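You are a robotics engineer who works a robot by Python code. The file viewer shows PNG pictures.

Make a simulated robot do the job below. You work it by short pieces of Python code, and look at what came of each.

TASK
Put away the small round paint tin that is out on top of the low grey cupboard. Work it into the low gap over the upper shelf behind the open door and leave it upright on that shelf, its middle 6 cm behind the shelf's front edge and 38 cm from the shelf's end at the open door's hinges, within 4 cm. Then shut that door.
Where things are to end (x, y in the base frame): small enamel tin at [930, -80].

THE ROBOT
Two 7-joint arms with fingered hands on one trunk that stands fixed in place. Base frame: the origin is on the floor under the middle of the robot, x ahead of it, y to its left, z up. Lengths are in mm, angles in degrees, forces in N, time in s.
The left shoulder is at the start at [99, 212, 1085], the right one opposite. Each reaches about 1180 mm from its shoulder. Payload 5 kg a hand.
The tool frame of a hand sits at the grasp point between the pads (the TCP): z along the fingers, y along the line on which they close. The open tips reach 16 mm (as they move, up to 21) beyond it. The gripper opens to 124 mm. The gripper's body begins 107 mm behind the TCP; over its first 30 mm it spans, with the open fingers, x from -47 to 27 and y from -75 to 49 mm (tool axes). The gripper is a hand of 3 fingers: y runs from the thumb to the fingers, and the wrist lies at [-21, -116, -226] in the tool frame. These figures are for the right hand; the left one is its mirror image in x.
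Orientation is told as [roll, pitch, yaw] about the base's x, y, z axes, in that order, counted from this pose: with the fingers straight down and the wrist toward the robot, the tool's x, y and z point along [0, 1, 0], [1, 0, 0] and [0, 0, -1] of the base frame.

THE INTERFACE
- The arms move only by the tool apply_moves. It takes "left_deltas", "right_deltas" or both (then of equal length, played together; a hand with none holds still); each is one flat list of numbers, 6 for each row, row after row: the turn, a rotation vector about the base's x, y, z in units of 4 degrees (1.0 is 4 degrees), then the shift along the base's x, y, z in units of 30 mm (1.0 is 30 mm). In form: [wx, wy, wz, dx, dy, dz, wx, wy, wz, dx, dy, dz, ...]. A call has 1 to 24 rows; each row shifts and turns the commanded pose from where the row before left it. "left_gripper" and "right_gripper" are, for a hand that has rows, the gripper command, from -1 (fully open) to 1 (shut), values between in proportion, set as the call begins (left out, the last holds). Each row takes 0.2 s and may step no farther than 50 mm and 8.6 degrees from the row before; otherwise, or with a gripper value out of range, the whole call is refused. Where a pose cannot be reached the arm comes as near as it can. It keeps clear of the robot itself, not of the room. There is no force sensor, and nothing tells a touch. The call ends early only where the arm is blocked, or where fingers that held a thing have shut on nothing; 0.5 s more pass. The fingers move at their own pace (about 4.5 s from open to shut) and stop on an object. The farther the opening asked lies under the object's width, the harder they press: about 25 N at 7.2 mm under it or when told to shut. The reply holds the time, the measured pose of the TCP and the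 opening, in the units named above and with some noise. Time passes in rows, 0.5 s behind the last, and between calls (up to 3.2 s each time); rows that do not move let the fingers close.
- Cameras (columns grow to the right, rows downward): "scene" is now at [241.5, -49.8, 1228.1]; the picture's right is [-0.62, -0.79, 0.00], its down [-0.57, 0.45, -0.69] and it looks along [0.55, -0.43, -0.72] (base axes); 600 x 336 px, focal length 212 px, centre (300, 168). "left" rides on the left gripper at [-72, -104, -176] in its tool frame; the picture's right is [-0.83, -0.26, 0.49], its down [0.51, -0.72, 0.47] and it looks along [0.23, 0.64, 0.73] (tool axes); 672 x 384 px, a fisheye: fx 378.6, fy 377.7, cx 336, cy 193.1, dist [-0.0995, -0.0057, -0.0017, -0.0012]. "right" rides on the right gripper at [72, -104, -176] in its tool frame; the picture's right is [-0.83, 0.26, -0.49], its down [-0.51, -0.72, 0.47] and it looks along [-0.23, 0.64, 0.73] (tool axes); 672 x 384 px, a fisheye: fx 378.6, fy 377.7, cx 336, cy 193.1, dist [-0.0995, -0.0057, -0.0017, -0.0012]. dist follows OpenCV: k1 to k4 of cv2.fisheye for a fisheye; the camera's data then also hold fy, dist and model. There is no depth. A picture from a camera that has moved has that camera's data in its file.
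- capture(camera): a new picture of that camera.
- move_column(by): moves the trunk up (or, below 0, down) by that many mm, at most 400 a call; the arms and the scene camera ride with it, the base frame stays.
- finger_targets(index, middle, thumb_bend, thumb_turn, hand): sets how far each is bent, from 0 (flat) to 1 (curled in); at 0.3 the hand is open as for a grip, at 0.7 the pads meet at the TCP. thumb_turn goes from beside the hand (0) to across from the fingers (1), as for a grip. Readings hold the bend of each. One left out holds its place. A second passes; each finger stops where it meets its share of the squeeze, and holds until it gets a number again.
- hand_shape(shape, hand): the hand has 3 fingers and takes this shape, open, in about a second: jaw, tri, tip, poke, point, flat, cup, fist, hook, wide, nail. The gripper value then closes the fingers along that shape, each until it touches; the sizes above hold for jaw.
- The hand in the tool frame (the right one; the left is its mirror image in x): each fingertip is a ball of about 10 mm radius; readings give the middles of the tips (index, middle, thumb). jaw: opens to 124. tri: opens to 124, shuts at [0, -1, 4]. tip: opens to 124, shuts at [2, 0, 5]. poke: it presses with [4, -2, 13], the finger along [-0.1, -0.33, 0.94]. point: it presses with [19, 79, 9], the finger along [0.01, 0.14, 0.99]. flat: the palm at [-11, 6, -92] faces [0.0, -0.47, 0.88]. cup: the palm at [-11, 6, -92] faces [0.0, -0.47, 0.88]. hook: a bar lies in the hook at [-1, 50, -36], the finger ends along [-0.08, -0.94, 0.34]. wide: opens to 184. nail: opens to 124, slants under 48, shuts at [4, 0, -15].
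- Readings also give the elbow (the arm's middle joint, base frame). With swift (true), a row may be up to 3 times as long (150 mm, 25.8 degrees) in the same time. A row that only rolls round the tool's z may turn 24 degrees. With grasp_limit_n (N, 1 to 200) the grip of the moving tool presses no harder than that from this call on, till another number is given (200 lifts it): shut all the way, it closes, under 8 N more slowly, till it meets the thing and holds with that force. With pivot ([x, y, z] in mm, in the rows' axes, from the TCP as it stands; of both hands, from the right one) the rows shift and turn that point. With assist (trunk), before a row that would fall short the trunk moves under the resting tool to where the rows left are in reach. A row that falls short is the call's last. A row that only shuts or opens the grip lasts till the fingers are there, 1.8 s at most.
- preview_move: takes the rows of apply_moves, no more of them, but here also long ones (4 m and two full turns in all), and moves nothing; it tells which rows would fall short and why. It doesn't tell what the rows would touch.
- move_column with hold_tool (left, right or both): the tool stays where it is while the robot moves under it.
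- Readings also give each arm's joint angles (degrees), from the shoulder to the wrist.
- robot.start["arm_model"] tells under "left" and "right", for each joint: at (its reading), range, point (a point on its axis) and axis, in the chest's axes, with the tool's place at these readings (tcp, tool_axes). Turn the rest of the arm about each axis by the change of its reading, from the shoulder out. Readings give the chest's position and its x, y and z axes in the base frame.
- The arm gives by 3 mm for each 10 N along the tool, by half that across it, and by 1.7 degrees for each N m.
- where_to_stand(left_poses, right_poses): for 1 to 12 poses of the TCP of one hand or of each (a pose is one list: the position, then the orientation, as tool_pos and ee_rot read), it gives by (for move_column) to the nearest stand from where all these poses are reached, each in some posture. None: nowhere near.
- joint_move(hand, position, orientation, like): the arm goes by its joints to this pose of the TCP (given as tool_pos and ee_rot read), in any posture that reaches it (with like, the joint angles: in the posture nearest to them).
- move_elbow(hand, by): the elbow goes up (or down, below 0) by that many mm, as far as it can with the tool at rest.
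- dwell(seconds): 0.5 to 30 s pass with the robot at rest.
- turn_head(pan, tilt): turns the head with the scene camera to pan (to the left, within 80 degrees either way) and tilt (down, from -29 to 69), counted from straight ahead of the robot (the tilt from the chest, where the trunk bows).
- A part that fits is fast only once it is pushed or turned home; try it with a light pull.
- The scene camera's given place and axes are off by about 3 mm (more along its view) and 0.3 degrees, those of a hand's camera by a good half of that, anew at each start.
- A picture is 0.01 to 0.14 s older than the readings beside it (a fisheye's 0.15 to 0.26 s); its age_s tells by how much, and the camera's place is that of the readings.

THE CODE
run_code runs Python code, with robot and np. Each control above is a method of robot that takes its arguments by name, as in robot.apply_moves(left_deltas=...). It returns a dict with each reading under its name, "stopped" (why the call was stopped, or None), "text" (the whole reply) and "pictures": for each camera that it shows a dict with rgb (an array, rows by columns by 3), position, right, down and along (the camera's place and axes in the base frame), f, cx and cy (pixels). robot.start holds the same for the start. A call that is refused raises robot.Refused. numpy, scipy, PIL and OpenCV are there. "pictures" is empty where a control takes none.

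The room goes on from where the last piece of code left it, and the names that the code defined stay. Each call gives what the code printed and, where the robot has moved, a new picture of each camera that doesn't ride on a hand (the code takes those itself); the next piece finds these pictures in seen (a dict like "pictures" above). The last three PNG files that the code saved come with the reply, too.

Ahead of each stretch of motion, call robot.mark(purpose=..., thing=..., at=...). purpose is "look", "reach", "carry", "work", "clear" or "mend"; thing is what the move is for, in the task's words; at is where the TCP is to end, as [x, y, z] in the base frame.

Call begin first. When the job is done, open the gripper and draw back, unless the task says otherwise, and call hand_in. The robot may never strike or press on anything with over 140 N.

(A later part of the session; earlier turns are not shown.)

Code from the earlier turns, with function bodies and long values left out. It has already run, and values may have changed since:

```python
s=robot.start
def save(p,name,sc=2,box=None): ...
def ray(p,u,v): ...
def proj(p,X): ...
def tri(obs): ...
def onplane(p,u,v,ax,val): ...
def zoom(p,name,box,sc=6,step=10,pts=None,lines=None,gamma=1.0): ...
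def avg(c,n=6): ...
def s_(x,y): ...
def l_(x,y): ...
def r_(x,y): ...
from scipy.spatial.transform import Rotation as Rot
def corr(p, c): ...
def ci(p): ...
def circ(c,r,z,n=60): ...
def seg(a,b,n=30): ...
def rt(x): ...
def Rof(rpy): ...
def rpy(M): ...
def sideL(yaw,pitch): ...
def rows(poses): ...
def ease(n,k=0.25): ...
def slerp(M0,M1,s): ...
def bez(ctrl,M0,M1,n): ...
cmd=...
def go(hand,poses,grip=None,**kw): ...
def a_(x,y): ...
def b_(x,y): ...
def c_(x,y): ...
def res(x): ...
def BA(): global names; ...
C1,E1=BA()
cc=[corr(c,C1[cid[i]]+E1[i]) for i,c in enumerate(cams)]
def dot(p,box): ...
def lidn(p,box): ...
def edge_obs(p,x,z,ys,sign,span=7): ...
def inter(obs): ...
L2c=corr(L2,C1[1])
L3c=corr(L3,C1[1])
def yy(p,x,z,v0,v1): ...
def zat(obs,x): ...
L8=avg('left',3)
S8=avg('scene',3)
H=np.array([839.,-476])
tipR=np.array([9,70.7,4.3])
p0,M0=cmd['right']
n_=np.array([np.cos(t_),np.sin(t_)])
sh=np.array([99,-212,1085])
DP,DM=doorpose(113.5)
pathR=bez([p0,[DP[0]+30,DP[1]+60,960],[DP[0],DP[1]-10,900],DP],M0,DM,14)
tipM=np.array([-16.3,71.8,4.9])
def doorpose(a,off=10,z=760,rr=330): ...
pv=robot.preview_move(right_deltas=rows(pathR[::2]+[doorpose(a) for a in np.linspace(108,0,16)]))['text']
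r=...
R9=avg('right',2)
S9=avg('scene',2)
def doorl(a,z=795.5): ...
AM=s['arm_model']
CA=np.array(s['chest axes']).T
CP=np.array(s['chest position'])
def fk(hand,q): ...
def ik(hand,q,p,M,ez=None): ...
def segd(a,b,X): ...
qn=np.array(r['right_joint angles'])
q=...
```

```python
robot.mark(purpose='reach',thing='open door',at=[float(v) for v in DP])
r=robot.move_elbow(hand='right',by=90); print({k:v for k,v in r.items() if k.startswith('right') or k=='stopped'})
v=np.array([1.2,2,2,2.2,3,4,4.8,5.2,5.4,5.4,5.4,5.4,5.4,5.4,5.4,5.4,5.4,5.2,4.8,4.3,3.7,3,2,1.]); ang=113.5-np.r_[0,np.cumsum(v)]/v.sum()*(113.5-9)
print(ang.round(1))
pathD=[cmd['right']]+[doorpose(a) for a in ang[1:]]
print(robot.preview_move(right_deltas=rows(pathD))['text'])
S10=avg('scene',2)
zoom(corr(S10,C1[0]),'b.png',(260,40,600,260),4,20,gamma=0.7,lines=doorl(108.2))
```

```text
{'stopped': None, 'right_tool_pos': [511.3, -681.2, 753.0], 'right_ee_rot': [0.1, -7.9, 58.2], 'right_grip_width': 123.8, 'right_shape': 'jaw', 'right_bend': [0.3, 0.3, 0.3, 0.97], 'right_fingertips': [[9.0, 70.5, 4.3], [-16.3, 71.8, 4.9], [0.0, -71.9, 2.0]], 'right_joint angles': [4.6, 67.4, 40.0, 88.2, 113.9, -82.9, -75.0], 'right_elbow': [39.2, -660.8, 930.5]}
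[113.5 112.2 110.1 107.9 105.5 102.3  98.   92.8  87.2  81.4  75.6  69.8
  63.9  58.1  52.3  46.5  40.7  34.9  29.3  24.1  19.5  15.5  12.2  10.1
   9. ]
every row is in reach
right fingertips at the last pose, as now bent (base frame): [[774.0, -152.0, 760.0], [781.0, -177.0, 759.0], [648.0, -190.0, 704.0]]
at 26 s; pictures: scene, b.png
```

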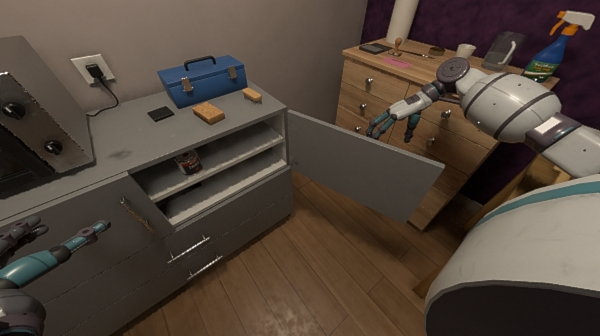

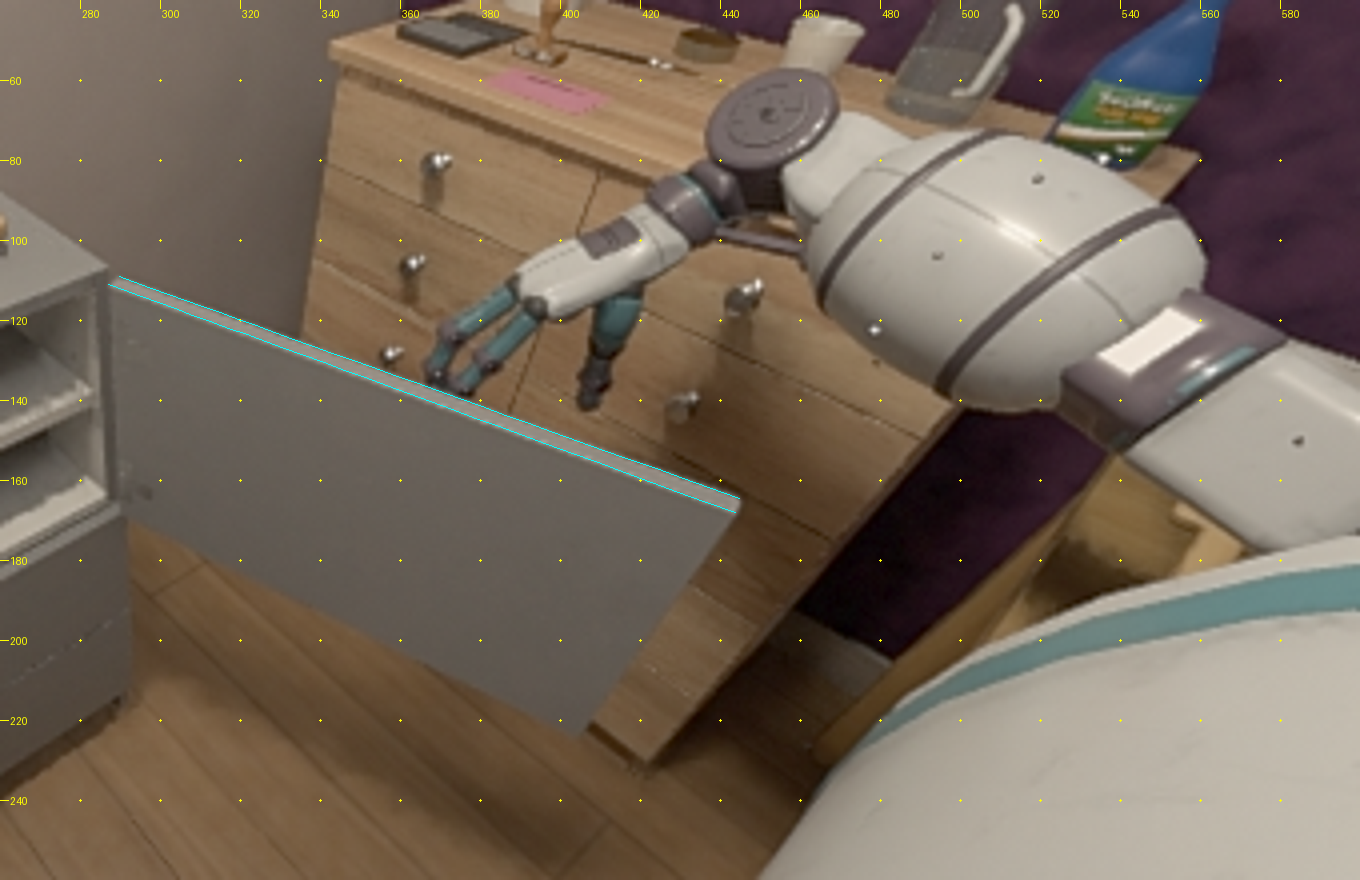

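```python
v=np.array([1.2,2,2,2.2,3,3.8,4.4,4.6,4.6,4.6,4.6,4.6,4.6,4.6,4.6,4.4,4,3.4,2.4,1.2]); ang=113.5-np.r_[0,np.cumsum(v)]/v.sum()*(113.5-42)
pathD=[cmd['right']]+[doorpose(a) for a in ang[1:]]
robot.mark(purpose='work',thing='open door',at=[float(x) for x in doorpose(0)[0]])
r=go('right',pathD)
R11=avg('right',2);S11=avg('scene',2)
zoom(corr(R11,C1[2]),'a.png',(0,0,672,384),2,40,gamma=0.7,lines=doorl(42))
zoom(corr(S11,C1[0]),'b.png',(100,60,600,336),3,20,gamma=0.7,lines=doorl(42))
q=np.array(r['right_joint angles'])
for a in np.arange(42,-1,-3.):
    p,M=doorpose(a); q=ik('right',q,p,M); x,X,P,A=fk('right',q); e=P[3]
    print(a,q.round(0),e.round(0),round(np.linalg.norm(np.maximum(0,e-[155,-665,750]))))
```

```text
{'stopped': None, 't': 30.6, 'right_tool_pos': [561.0, -287.6, 744.1], 'right_ee_rot': [-0.1, -15.2, 37.8], 'right_grip_width': 123.7, 'right_shape': 'jaw', 'right_bend': [0.3, 0.3, 0.3, 0.97], 'right_fingertips': [[8.1, 70.7, 4.3], [-16.2, 71.6, 4.3], [0.0, -71.9, 2.0]], 'right_joint angles': [17.6, 63.9, 8.5, 134.8, 65.5, -47.0, -1.8], 'right_elbow': [67.4, -646.1, 875.7], "right joints allow a turn about the tool's z of": [40.0, -200.0], 'chest position': [83.4, -0.4, 1097.3]}
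cmd [ 561.5 -287.1  745.7] [  0.  -15.1  37.8]
42.0 [ 18.  64.   8. 135.  65. -47.  -2.] [  69. -644.  879.] 131
39.0 [ 23.  62.   4. 135.  61. -48.   3.] [  82. -636.  862.] 115
36.0 [ 27.  60.  -0. 135.  56. -50.   6.] [  95. -625.  841.] 99
33.0 [ 30.  57.  -3. 135.  51. -53.   9.] [ 107. -611.  819.] 88
30.0 [ 33.  54.  -6. 135.  47. -55.  12.] [ 120. -595.  798.] 84
27.0 [ 36.  51.  -8. 134.  43. -57.  14.] [ 132. -578.  778.] 91
24.0 [ 38.  47. -10. 134.  38. -59.  16.] [ 145. -560.  759.] 105
21.0 [ 40.  44. -12. 133.  34. -60.  18.] [ 156. -542.  742.] 123
18.0 [ 42.  41. -13. 132.  30. -62.  19.] [ 168. -522.  726.] 143
15.0 [ 43.  38. -14. 131.  25. -63.  21.] [ 179. -502.  712.] 165
12.0 [ 44.  35. -16. 130.  21. -64.  22.] [ 190. -482.  699.] 187
9.0 [ 46.  33. -17. 128.  16. -65.  24.] [ 200. -461.  688.] 209
6.0 [ 47.  30. -18. 127.  12. -66.  25.] [ 211. -440.  678.] 232
3.0 [ 48.  27. -18. 125.   7. -66.  26.] [ 220. -419.  670.] 254
0.0 [ 49.  24. -19. 123.   3. -66.  28.] [ 230. -399.  663.] 277
at 31 s; pictures: scene, a.png, b.png
```

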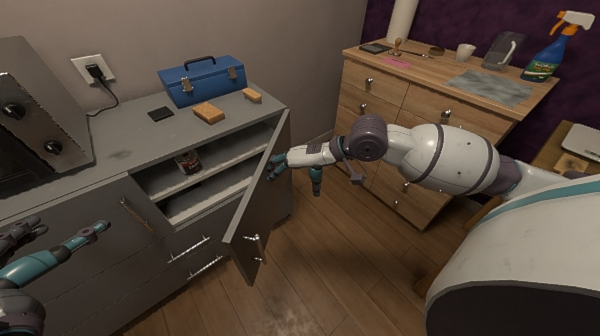

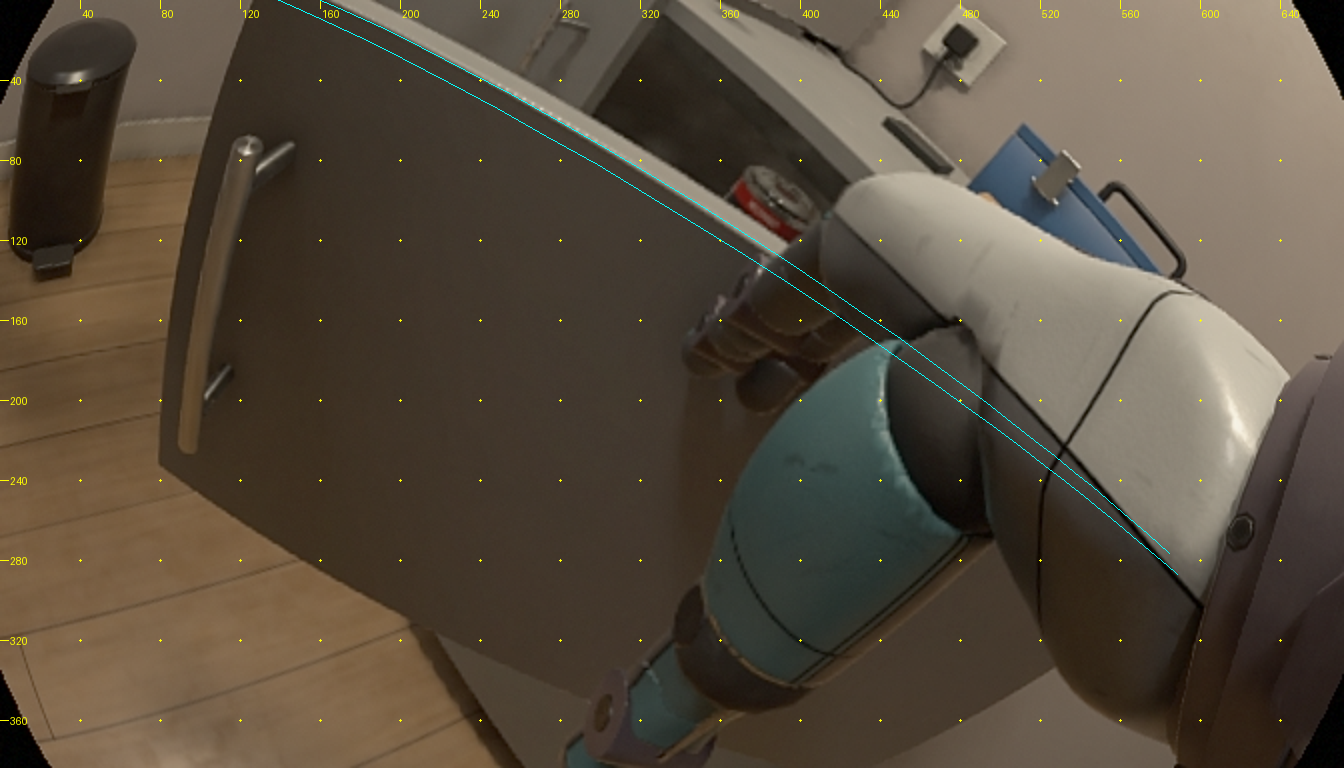

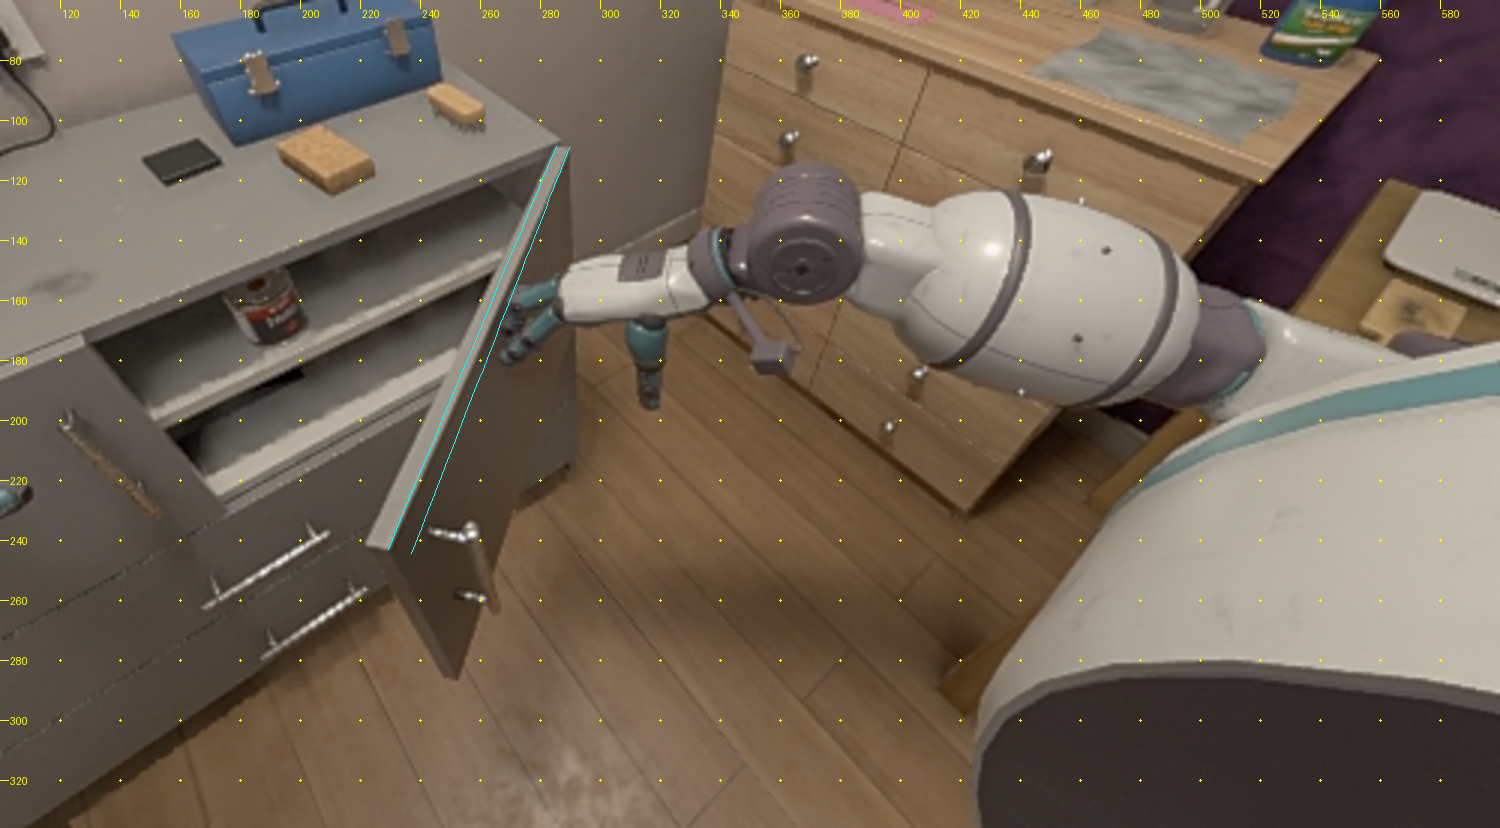

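```python
rp0=rpy(cmd['right'][1]); q42=np.array(r['right_joint angles'])
def dp2(a,end,off=10,z=760,rr=330):
    t=np.radians(a); d=np.array([-np.sin(t),np.cos(t)]); n=np.array([np.cos(t),np.sin(t)])
    u=np.clip((42-a)/37,0,1); M=Rof(rp0+(np.array(end)-rp0)*u)
    lead=max(0,(M@(tipM-tipR))[:2]@n)
    return np.r_[H+rr*d-(off+lead)*n,z]-M@tipR,M
for end in[(0,-27,4),(0,-15,4),(0,-27,20),(0,-15,20),(0,-35,20),(0,-27,-10),(15,-27,4),(15,-27,15),(-15,-27,4)]:
    q=q42.copy(); c=[]
    for a in np.arange(42,-1,-3.):
        p,M=dp2(a,end); q=ik('right',q,p,M); e=fk('right',q)[2][3]; c.append(np.linalg.norm(np.maximum(0,e-[155,-665,750])))
    print(end,round(min(c)),q.round(0),e.round(0))
e=onplane(corr(S11,C1[0]),100+388/3,60+550/3,2,795.5); print(e,np.degrees(np.arctan2(-(e[0]-H[0]),e[1]-H[1])))
zoom(corr(S11,C1[0]),'b.png',(245,135,315,205),12,10,gamma=0.7)
zoom(corr(R11,C1[2]),'a.png',(310,90,450,230),6,10,gamma=0.6)
```

```text
(0, -27, 4) 84 [ 49.  24. -19. 123.   3. -66.  27.] [ 229. -394.  661.]
(0, -15, 4) 86 [ 59.  29. -24. 122.  14. -81.  32.] [ 294. -434.  707.]
(0, -27, 20) 84 [ 49.  34. -17. 120.  26. -55.  14.] [ 225. -469.  700.]
(0, -15, 20) 87 [ 59.  37. -23. 119.  33. -69.  19.] [ 282. -491.  741.]
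(0, -35, 20) 84 [ 44.  30. -13. 119.  24. -44.  10.] [ 189. -444.  676.]
(0, -27, -10) 85 [ 50.  16. -23. 122. -16. -76.  36.] [ 242. -331.  643.]
(15, -27, 4) 85 [ 46.  27. -13. 121.  21. -56.  27.] [ 209. -425.  670.]
(15, -27, 15) 85 [ 48.  35. -14. 117.  40. -49.  16.] [ 216. -479.  705.]
(-15, -27, 4) 84 [ 52.  20. -25. 122. -15. -75.  25.] [ 251. -364.  656.]
[485.9 -58.3 795.5] 40.20929195777776
at 31 s; pictures: b.png, a.png
```

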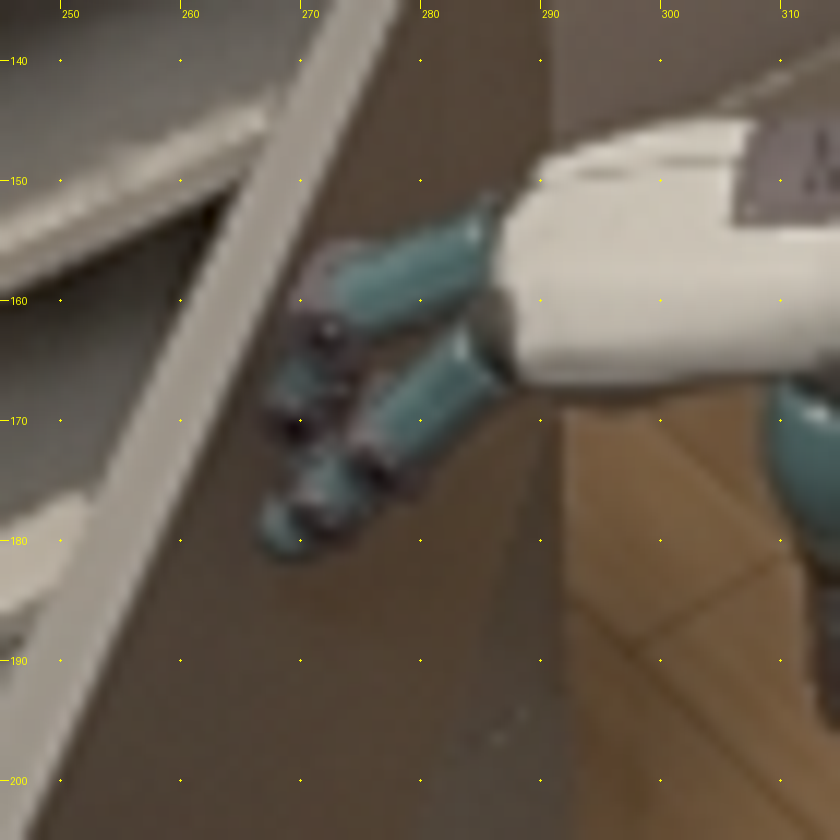

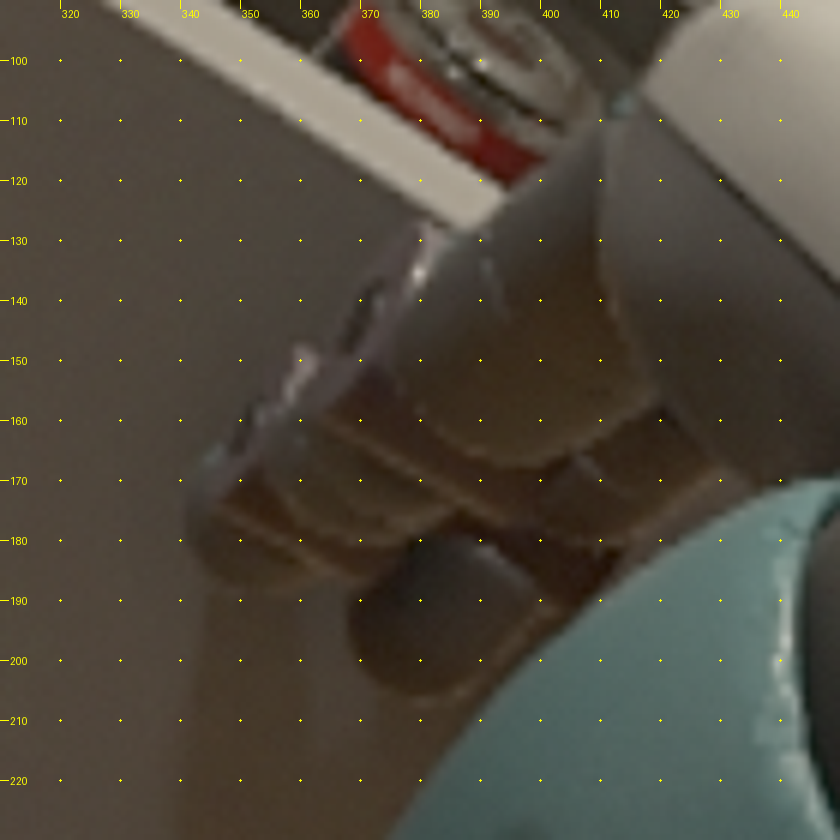

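```python
S11c=corr(S11,C1[0]); x,X,P,A=fk('right',q42); e=P[3]; print(proj(S11c,e),A[3])
for uv in[(566,174),(572,171),(582,172),(590,174)]:
    o,d=ray(S11c,*uv); print(uv,np.linalg.norm(np.cross(e-o,d)).round(0))
zoom(S11c,'a.png',(480,110,600,240),8,10,gamma=0.7,pts=[e,e+40*A[3],e-40*A[3]])
def dp3(a,mid,end,rend,off=10,z=760):
    t=np.radians(a); d=np.array([-np.sin(t),np.cos(t)]); n=np.array([np.cos(t),np.sin(t)])
    u=np.clip((42-a)/37,0,1); M=Rof((1-u)**2*rp0+2*u*(1-u)*np.array(mid)+u*u*np.array(end)); rr=330+(rend-330)*(1-(1-u)**2)
    lead=max(0,(M@(tipM-tipR))[:2]@n)
    return np.r_[H+rr*d-(off+lead)*n,z]-M@tipR,M
for mid,end,re in[((0,-15,21),(0,-15,4),330),((0,-5,21),(0,-22,4),330),((0,-15,21),(0,-22,4),280),((0,-8,21),(0,-22,4),280),((0,-8,30),(0,-22,4),330),((15,-15,21),(10,-22,4),330),((15,-8,21),(10,-22,4),300)]:
    q=q42.copy(); c=[]
    for a in np.arange(42,-1,-3.):
        p,M=dp3(a,mid,end,re); q=ik('right',q,p,M); e=fk('right',q)[2][3]; c.append(np.linalg.norm(np.maximum(0,e-[156,-674,750])))
    print(mid,end,re,round(min(c)),q.round(0),e.round(0))
```

```text
[[595.15141214 207.25141149]] [ 0.14389056 -0.43507846  0.88880232]
(566, 174) 73.0
(572, 171) 75.0
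(582, 172) 70.0
(590, 174) 64.0
(0, -15, 21) (0, -15, 4) 330 93 [ 59.  29. -24. 122.  14. -81.  32.] [ 294. -434.  707.]
(0, -5, 21) (0, -22, 4) 330 95 [ 55.  31. -25. 123.   8. -72.  34.] [ 265. -443.  699.]
(0, -15, 21) (0, -22, 4) 280 92 [ 51.  32. -18. 123.  12. -69.  29.] [ 240. -458.  698.]
(0, -8, 21) (0, -22, 4) 280 95 [ 52.  34. -20. 123.  13. -69.  32.] [ 243. -471.  708.]
(0, -8, 30) (0, -22, 4) 330 95 [ 54.  29. -24. 123.   7. -72.  33.] [ 263. -435.  693.]
(15, -15, 21) (10, -22, 4) 330 92 [ 51.  30. -18. 122.  18. -65.  32.] [ 242. -442.  690.]
(15, -8, 21) (10, -22, 4) 300 94 [ 51.  34. -17. 121.  22. -63.  32.] [ 233. -474.  706.]
at 31 s; pictures: a.png
```

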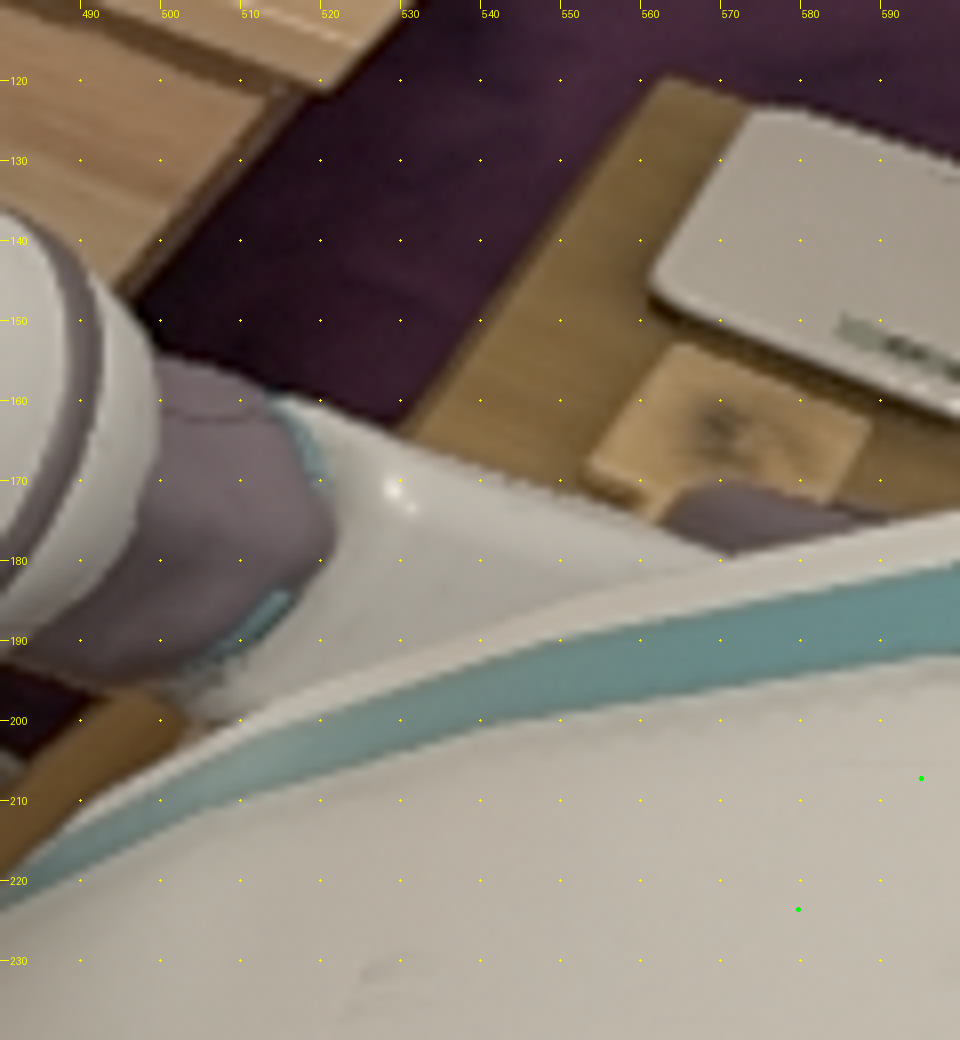

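```python
mid,end=(0,-10,23),(0,-22,3)
v=np.array([1,2.2,3.2,3.8,4,4,4,3.8,3.4,2.9,2.3,1.7,1.1,.6]); ang=42-np.r_[0,np.cumsum(v)]/v.sum()*(42-3)
pathD=[cmd['right']]+[dp3(a,mid,end,330) for a in ang[1:]]
pv=robot.preview_move(right_deltas=rows(pathD))['text'];print(pv)
if 'every row is in reach' in pv:
    robot.mark(purpose='work',thing='open door',at=[float(x) for x in dp3(0.8,mid,end,330)[0]])
    r=go('right',pathD)
R12=avg('right',3);S12=avg('scene',3);L12=avg('left',3)
zoom(corr(R12,C1[2]),'a.png',(0,0,672,384),2,40,gamma=0.7)
zoom(corr(S12,C1[0]),'b.png',(100,90,310,260),6,20,gamma=0.7)
zoom(corr(L12,C1[1]),'c.png',(350,260,500,384),8,10,gamma=0.8)
```

```text
every row is in reach
right fingertips at the last pose, as now bent (base frame): [[810.0, -149.0, 760.0], [812.0, -173.0, 759.0], [677.0, -164.0, 709.0]]
{'stopped': None, 't': 33.9, 'right_tool_pos': [742.5, -161.7, 737.2], 'right_ee_rot': [-0.2, -22.1, 3.3], 'right_grip_width': 123.9, 'right_shape': 'jaw', 'right_bend': [0.3, 0.3, 0.3, 0.97], 'right_fingertips': [[8.0, 71.4, 3.6], [-16.1, 71.7, 4.8], [0.0, -71.9, 2.0]], 'right_joint angles': [52.7, 29.5, -23.4, 125.1, 6.0, -73.5, 33.4], 'right_elbow': [251.2, -433.8, 687.3], "right joints allow a turn about the tool's z of": [110.0, -250.0], 'chest position': [83.4, -0.4, 1097.3]}
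cmd [ 743.9 -159.5  737.5] [  0. -22.   3.]
at 34 s; pictures: scene, a.png, b.png, c.png
```

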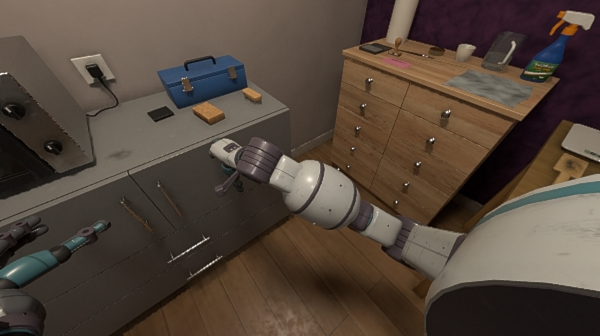

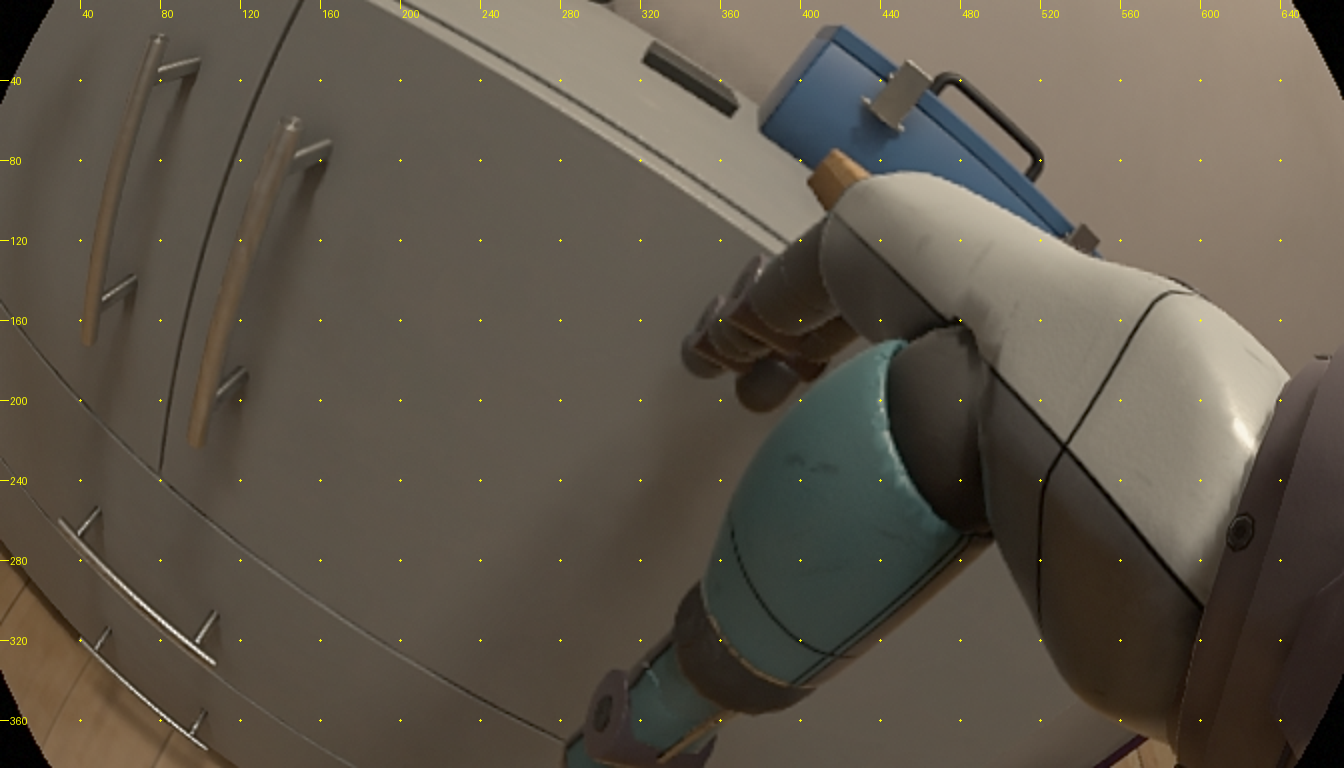

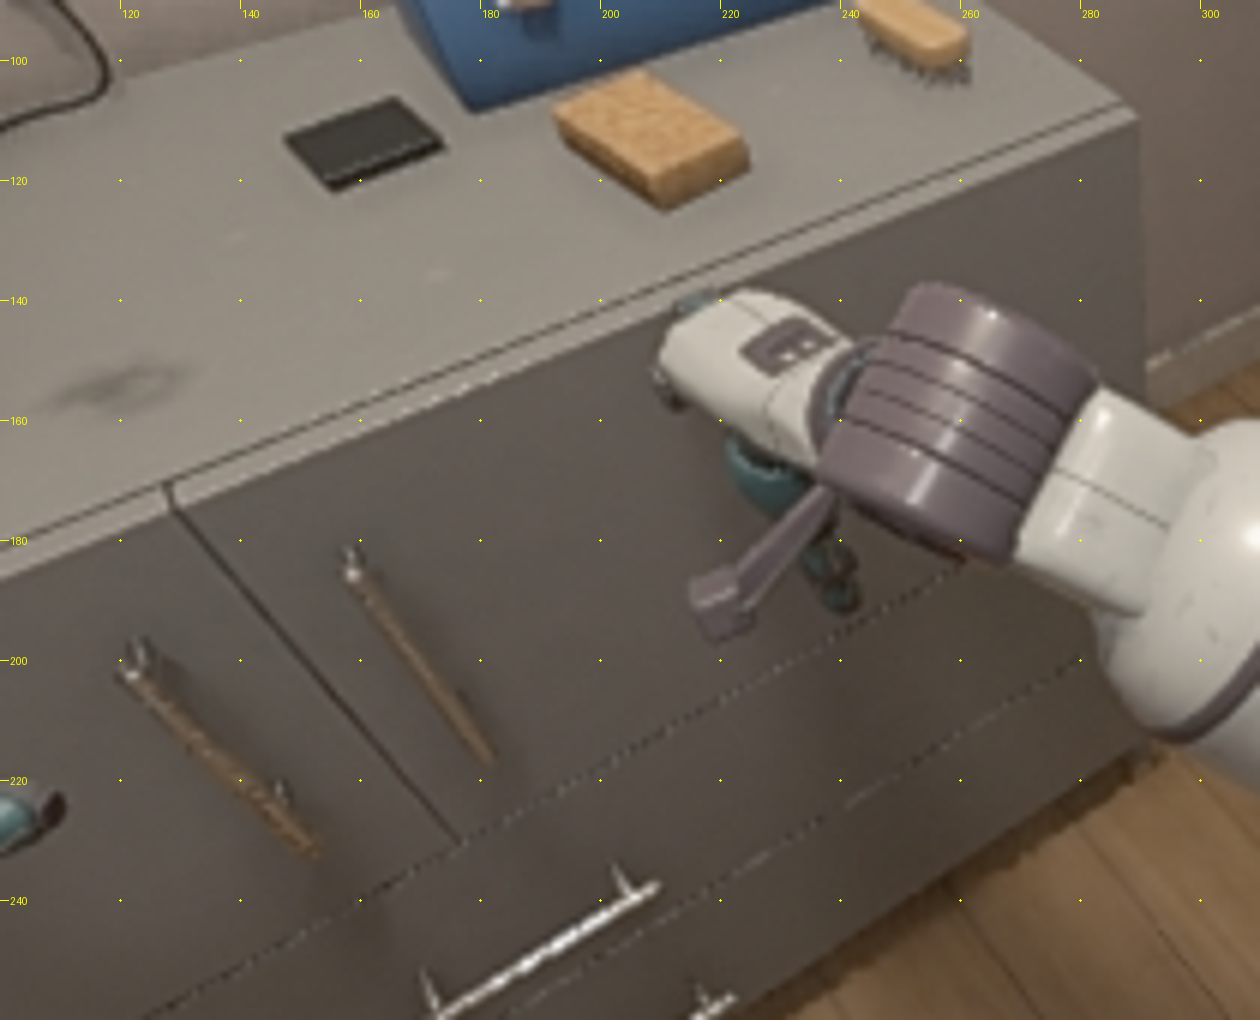

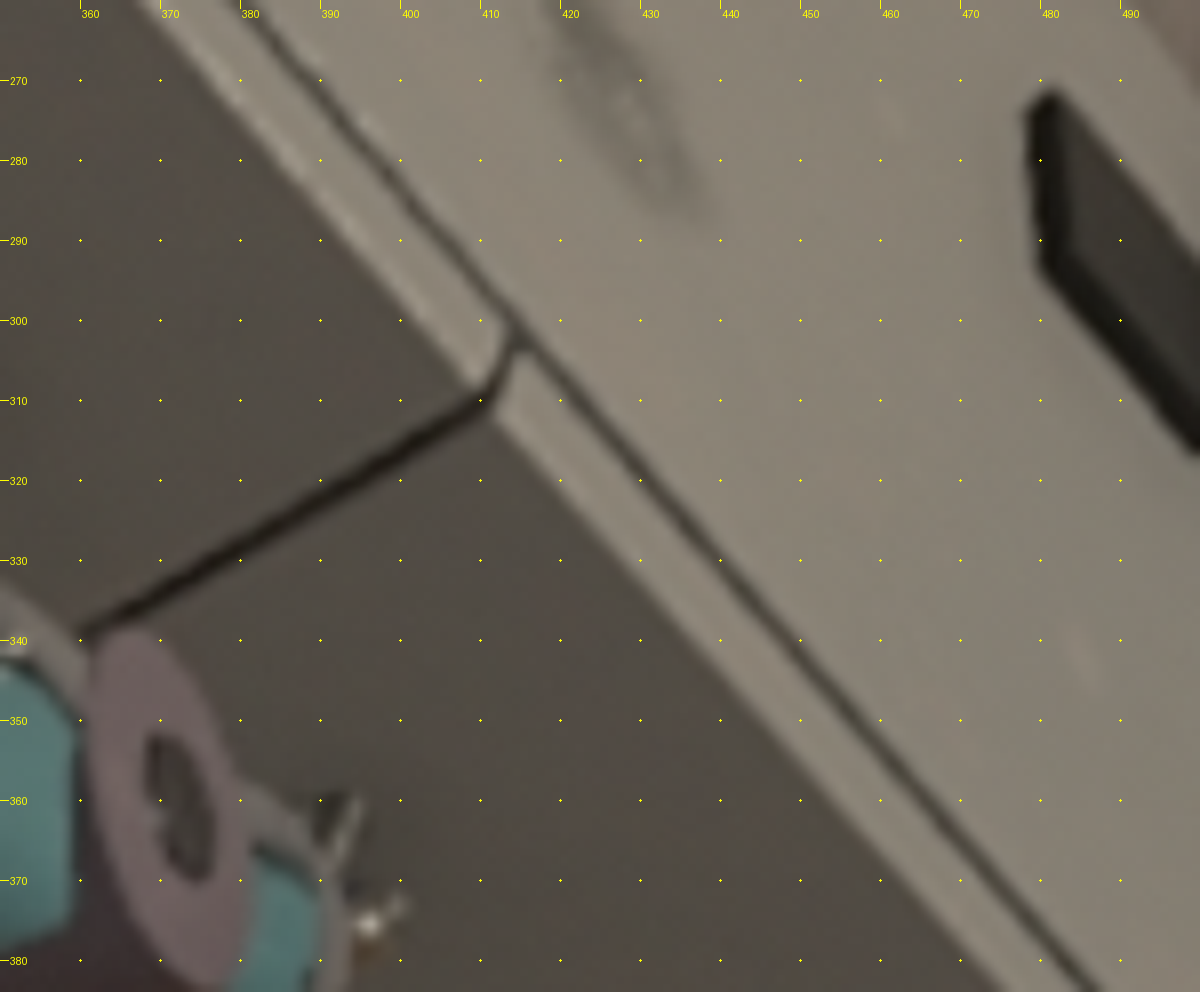

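```python
p0,M0=cmd['right']; RE=np.array([670.,-215,810]); MRE=Rof([0,-10,8])
pathE=bez([p0,p0+[-55,-20,15],RE],M0,MRE,7)
q=np.array(r['right_joint angles'])
for p,M in pathE: q=ik('right',q,p,M)
e=fk('right',q)[2][3]; cl=np.linalg.norm(np.maximum(0,e-[156,-674,750])); print(q.round(0),e.round(0),cl)
pv=robot.preview_move(right_deltas=rows(pathE))['text'];print(pv)
if 'every row is in reach' in pv and cl>130:
    robot.mark(purpose='clear',thing='door',at=[float(x) for x in RE])
    r=go('right',pathE)
R13=avg('right',3);S13=avg('scene',3);L13=avg('left',3)
zoom(corr(R13,C1[2]),'a.png',(0,0,672,384),2,400,gamma=0.7)
save({'rgb':np.vstack([np.asarray(S8['rgb']),np.asarray(S13['rgb'])])},'b.png',2)
zoom(corr(L13,C1[1]),'c.png',(350,260,500,384),6,50,gamma=0.8)
```

```text
[ 57.  38. -15. 133.  30. -91.  30.] [ 268. -499.  740.] 208.27247625920225
every row is in reach
right fingertips at the last pose, as now bent (base frame): [[738.0, -197.0, 818.0], [743.0, -222.0, 818.0], [599.0, -226.0, 796.0]]
{'stopped': None, 't': 35.7, 'right_tool_pos': [669.6, -215.3, 809.6], 'right_ee_rot': [-0.1, -9.9, 7.9], 'right_grip_width': 123.9, 'right_shape': 'jaw', 'right_bend': [0.3, 0.3, 0.3, 0.97], 'right_fingertips': [[8.0, 71.4, 3.6], [-16.1, 71.7, 4.8], [0.0, -71.9, 2.0]], 'right_joint angles': [57.2, 38.1, -15.0, 133.5, 29.8, -91.3, 29.9], 'right_elbow': [268.2, -499.8, 740.5], "right joints allow a turn about the tool's z of": [40.0, -230.0], 'chest position': [83.5, -0.4, 1097.2]}
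cmd [ 670. -215.  810.] [ -0. -10.   8.]
at 36 s; pictures: scene, a.png, b.png, c.png
```

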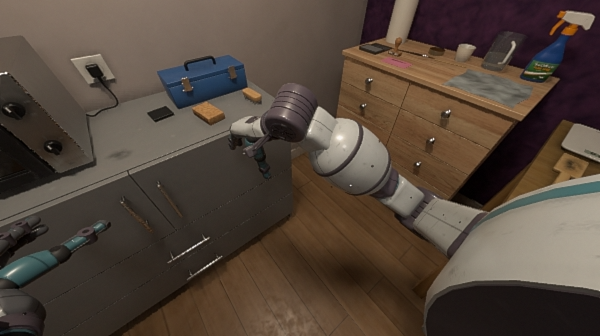

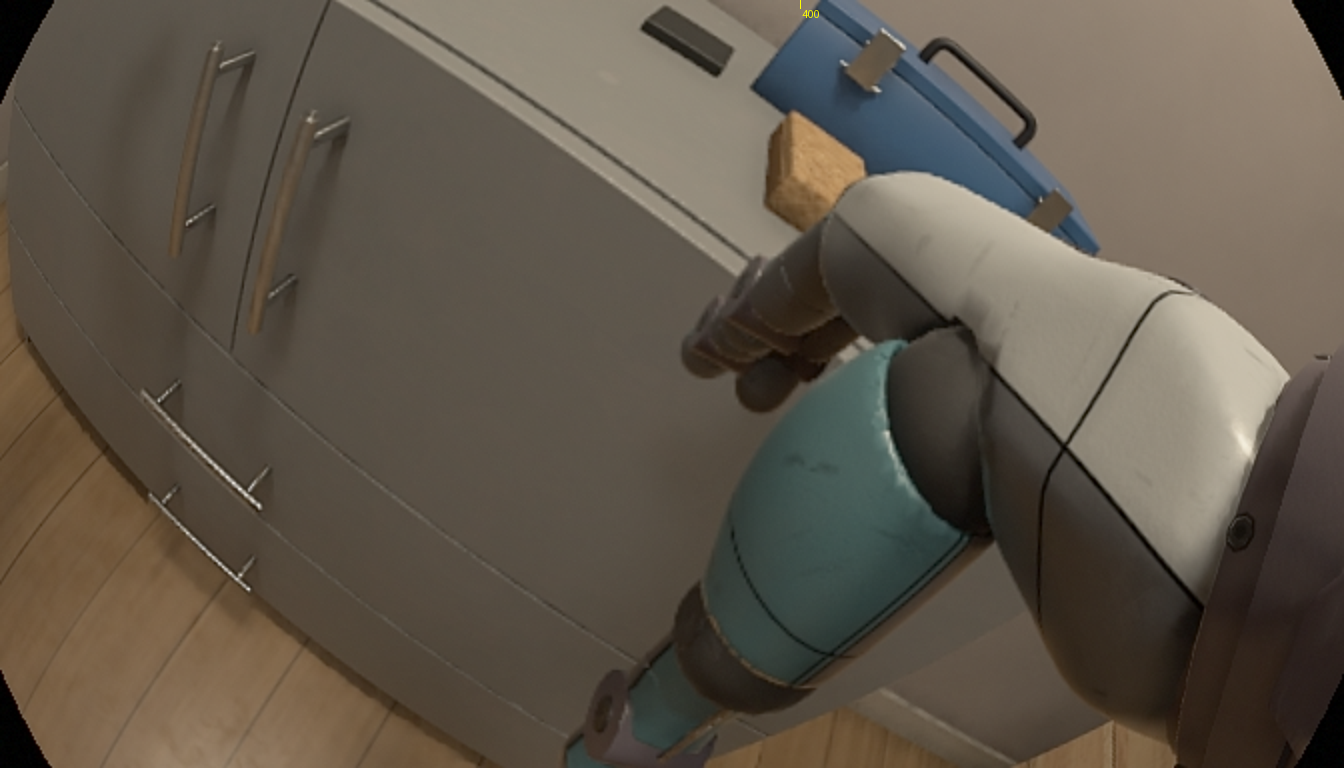

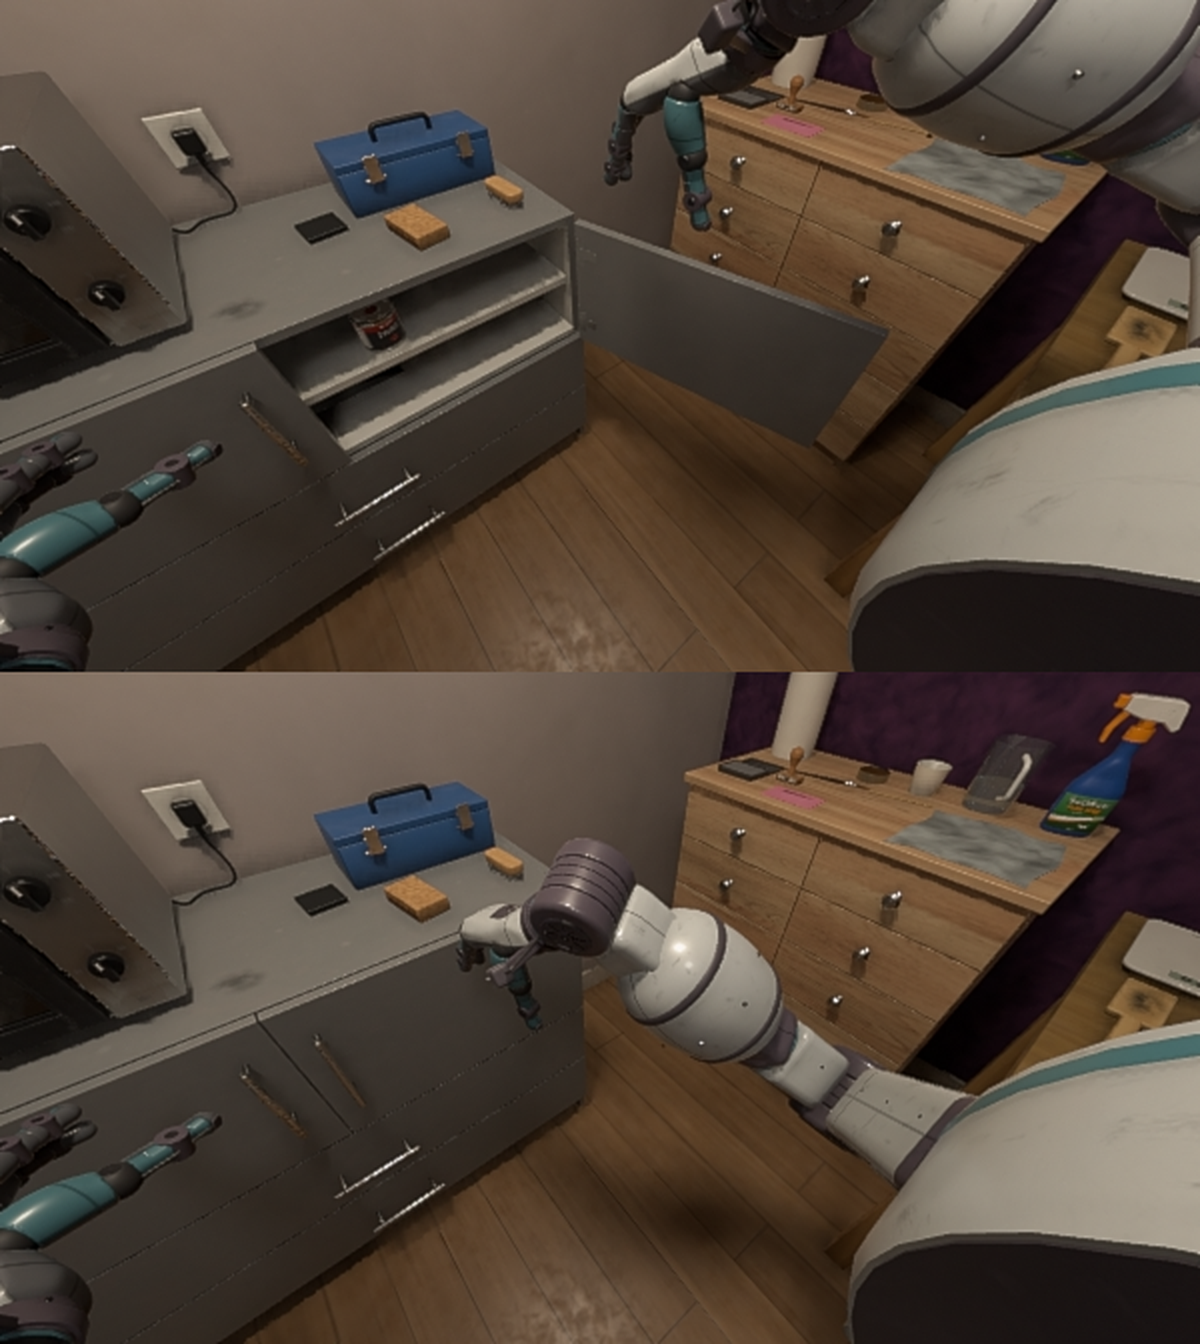

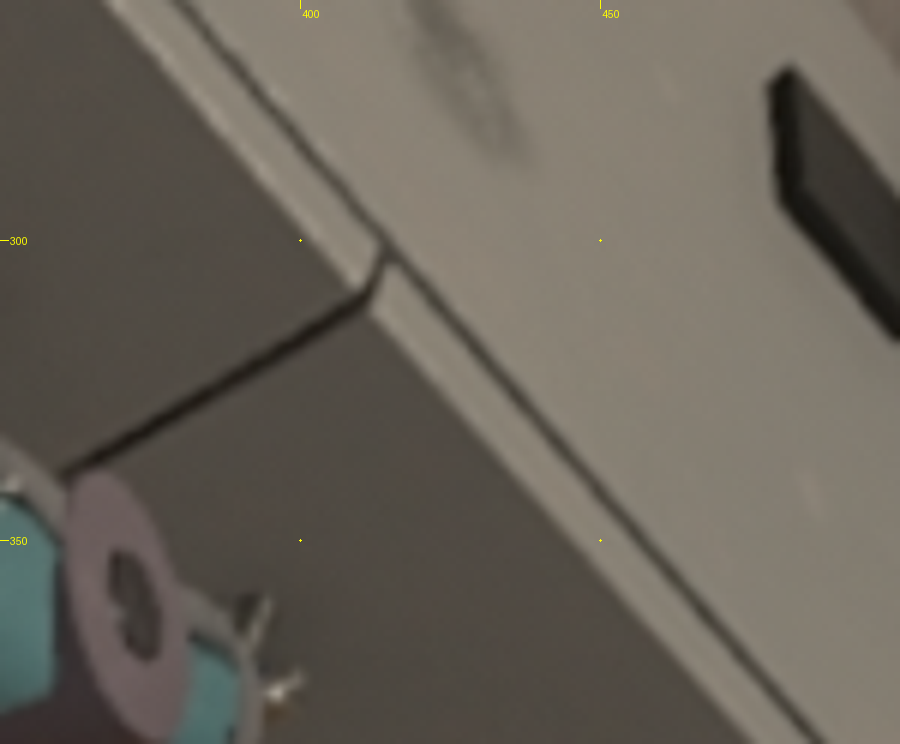

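Request:
hand_in()

```text
Handed in.
```

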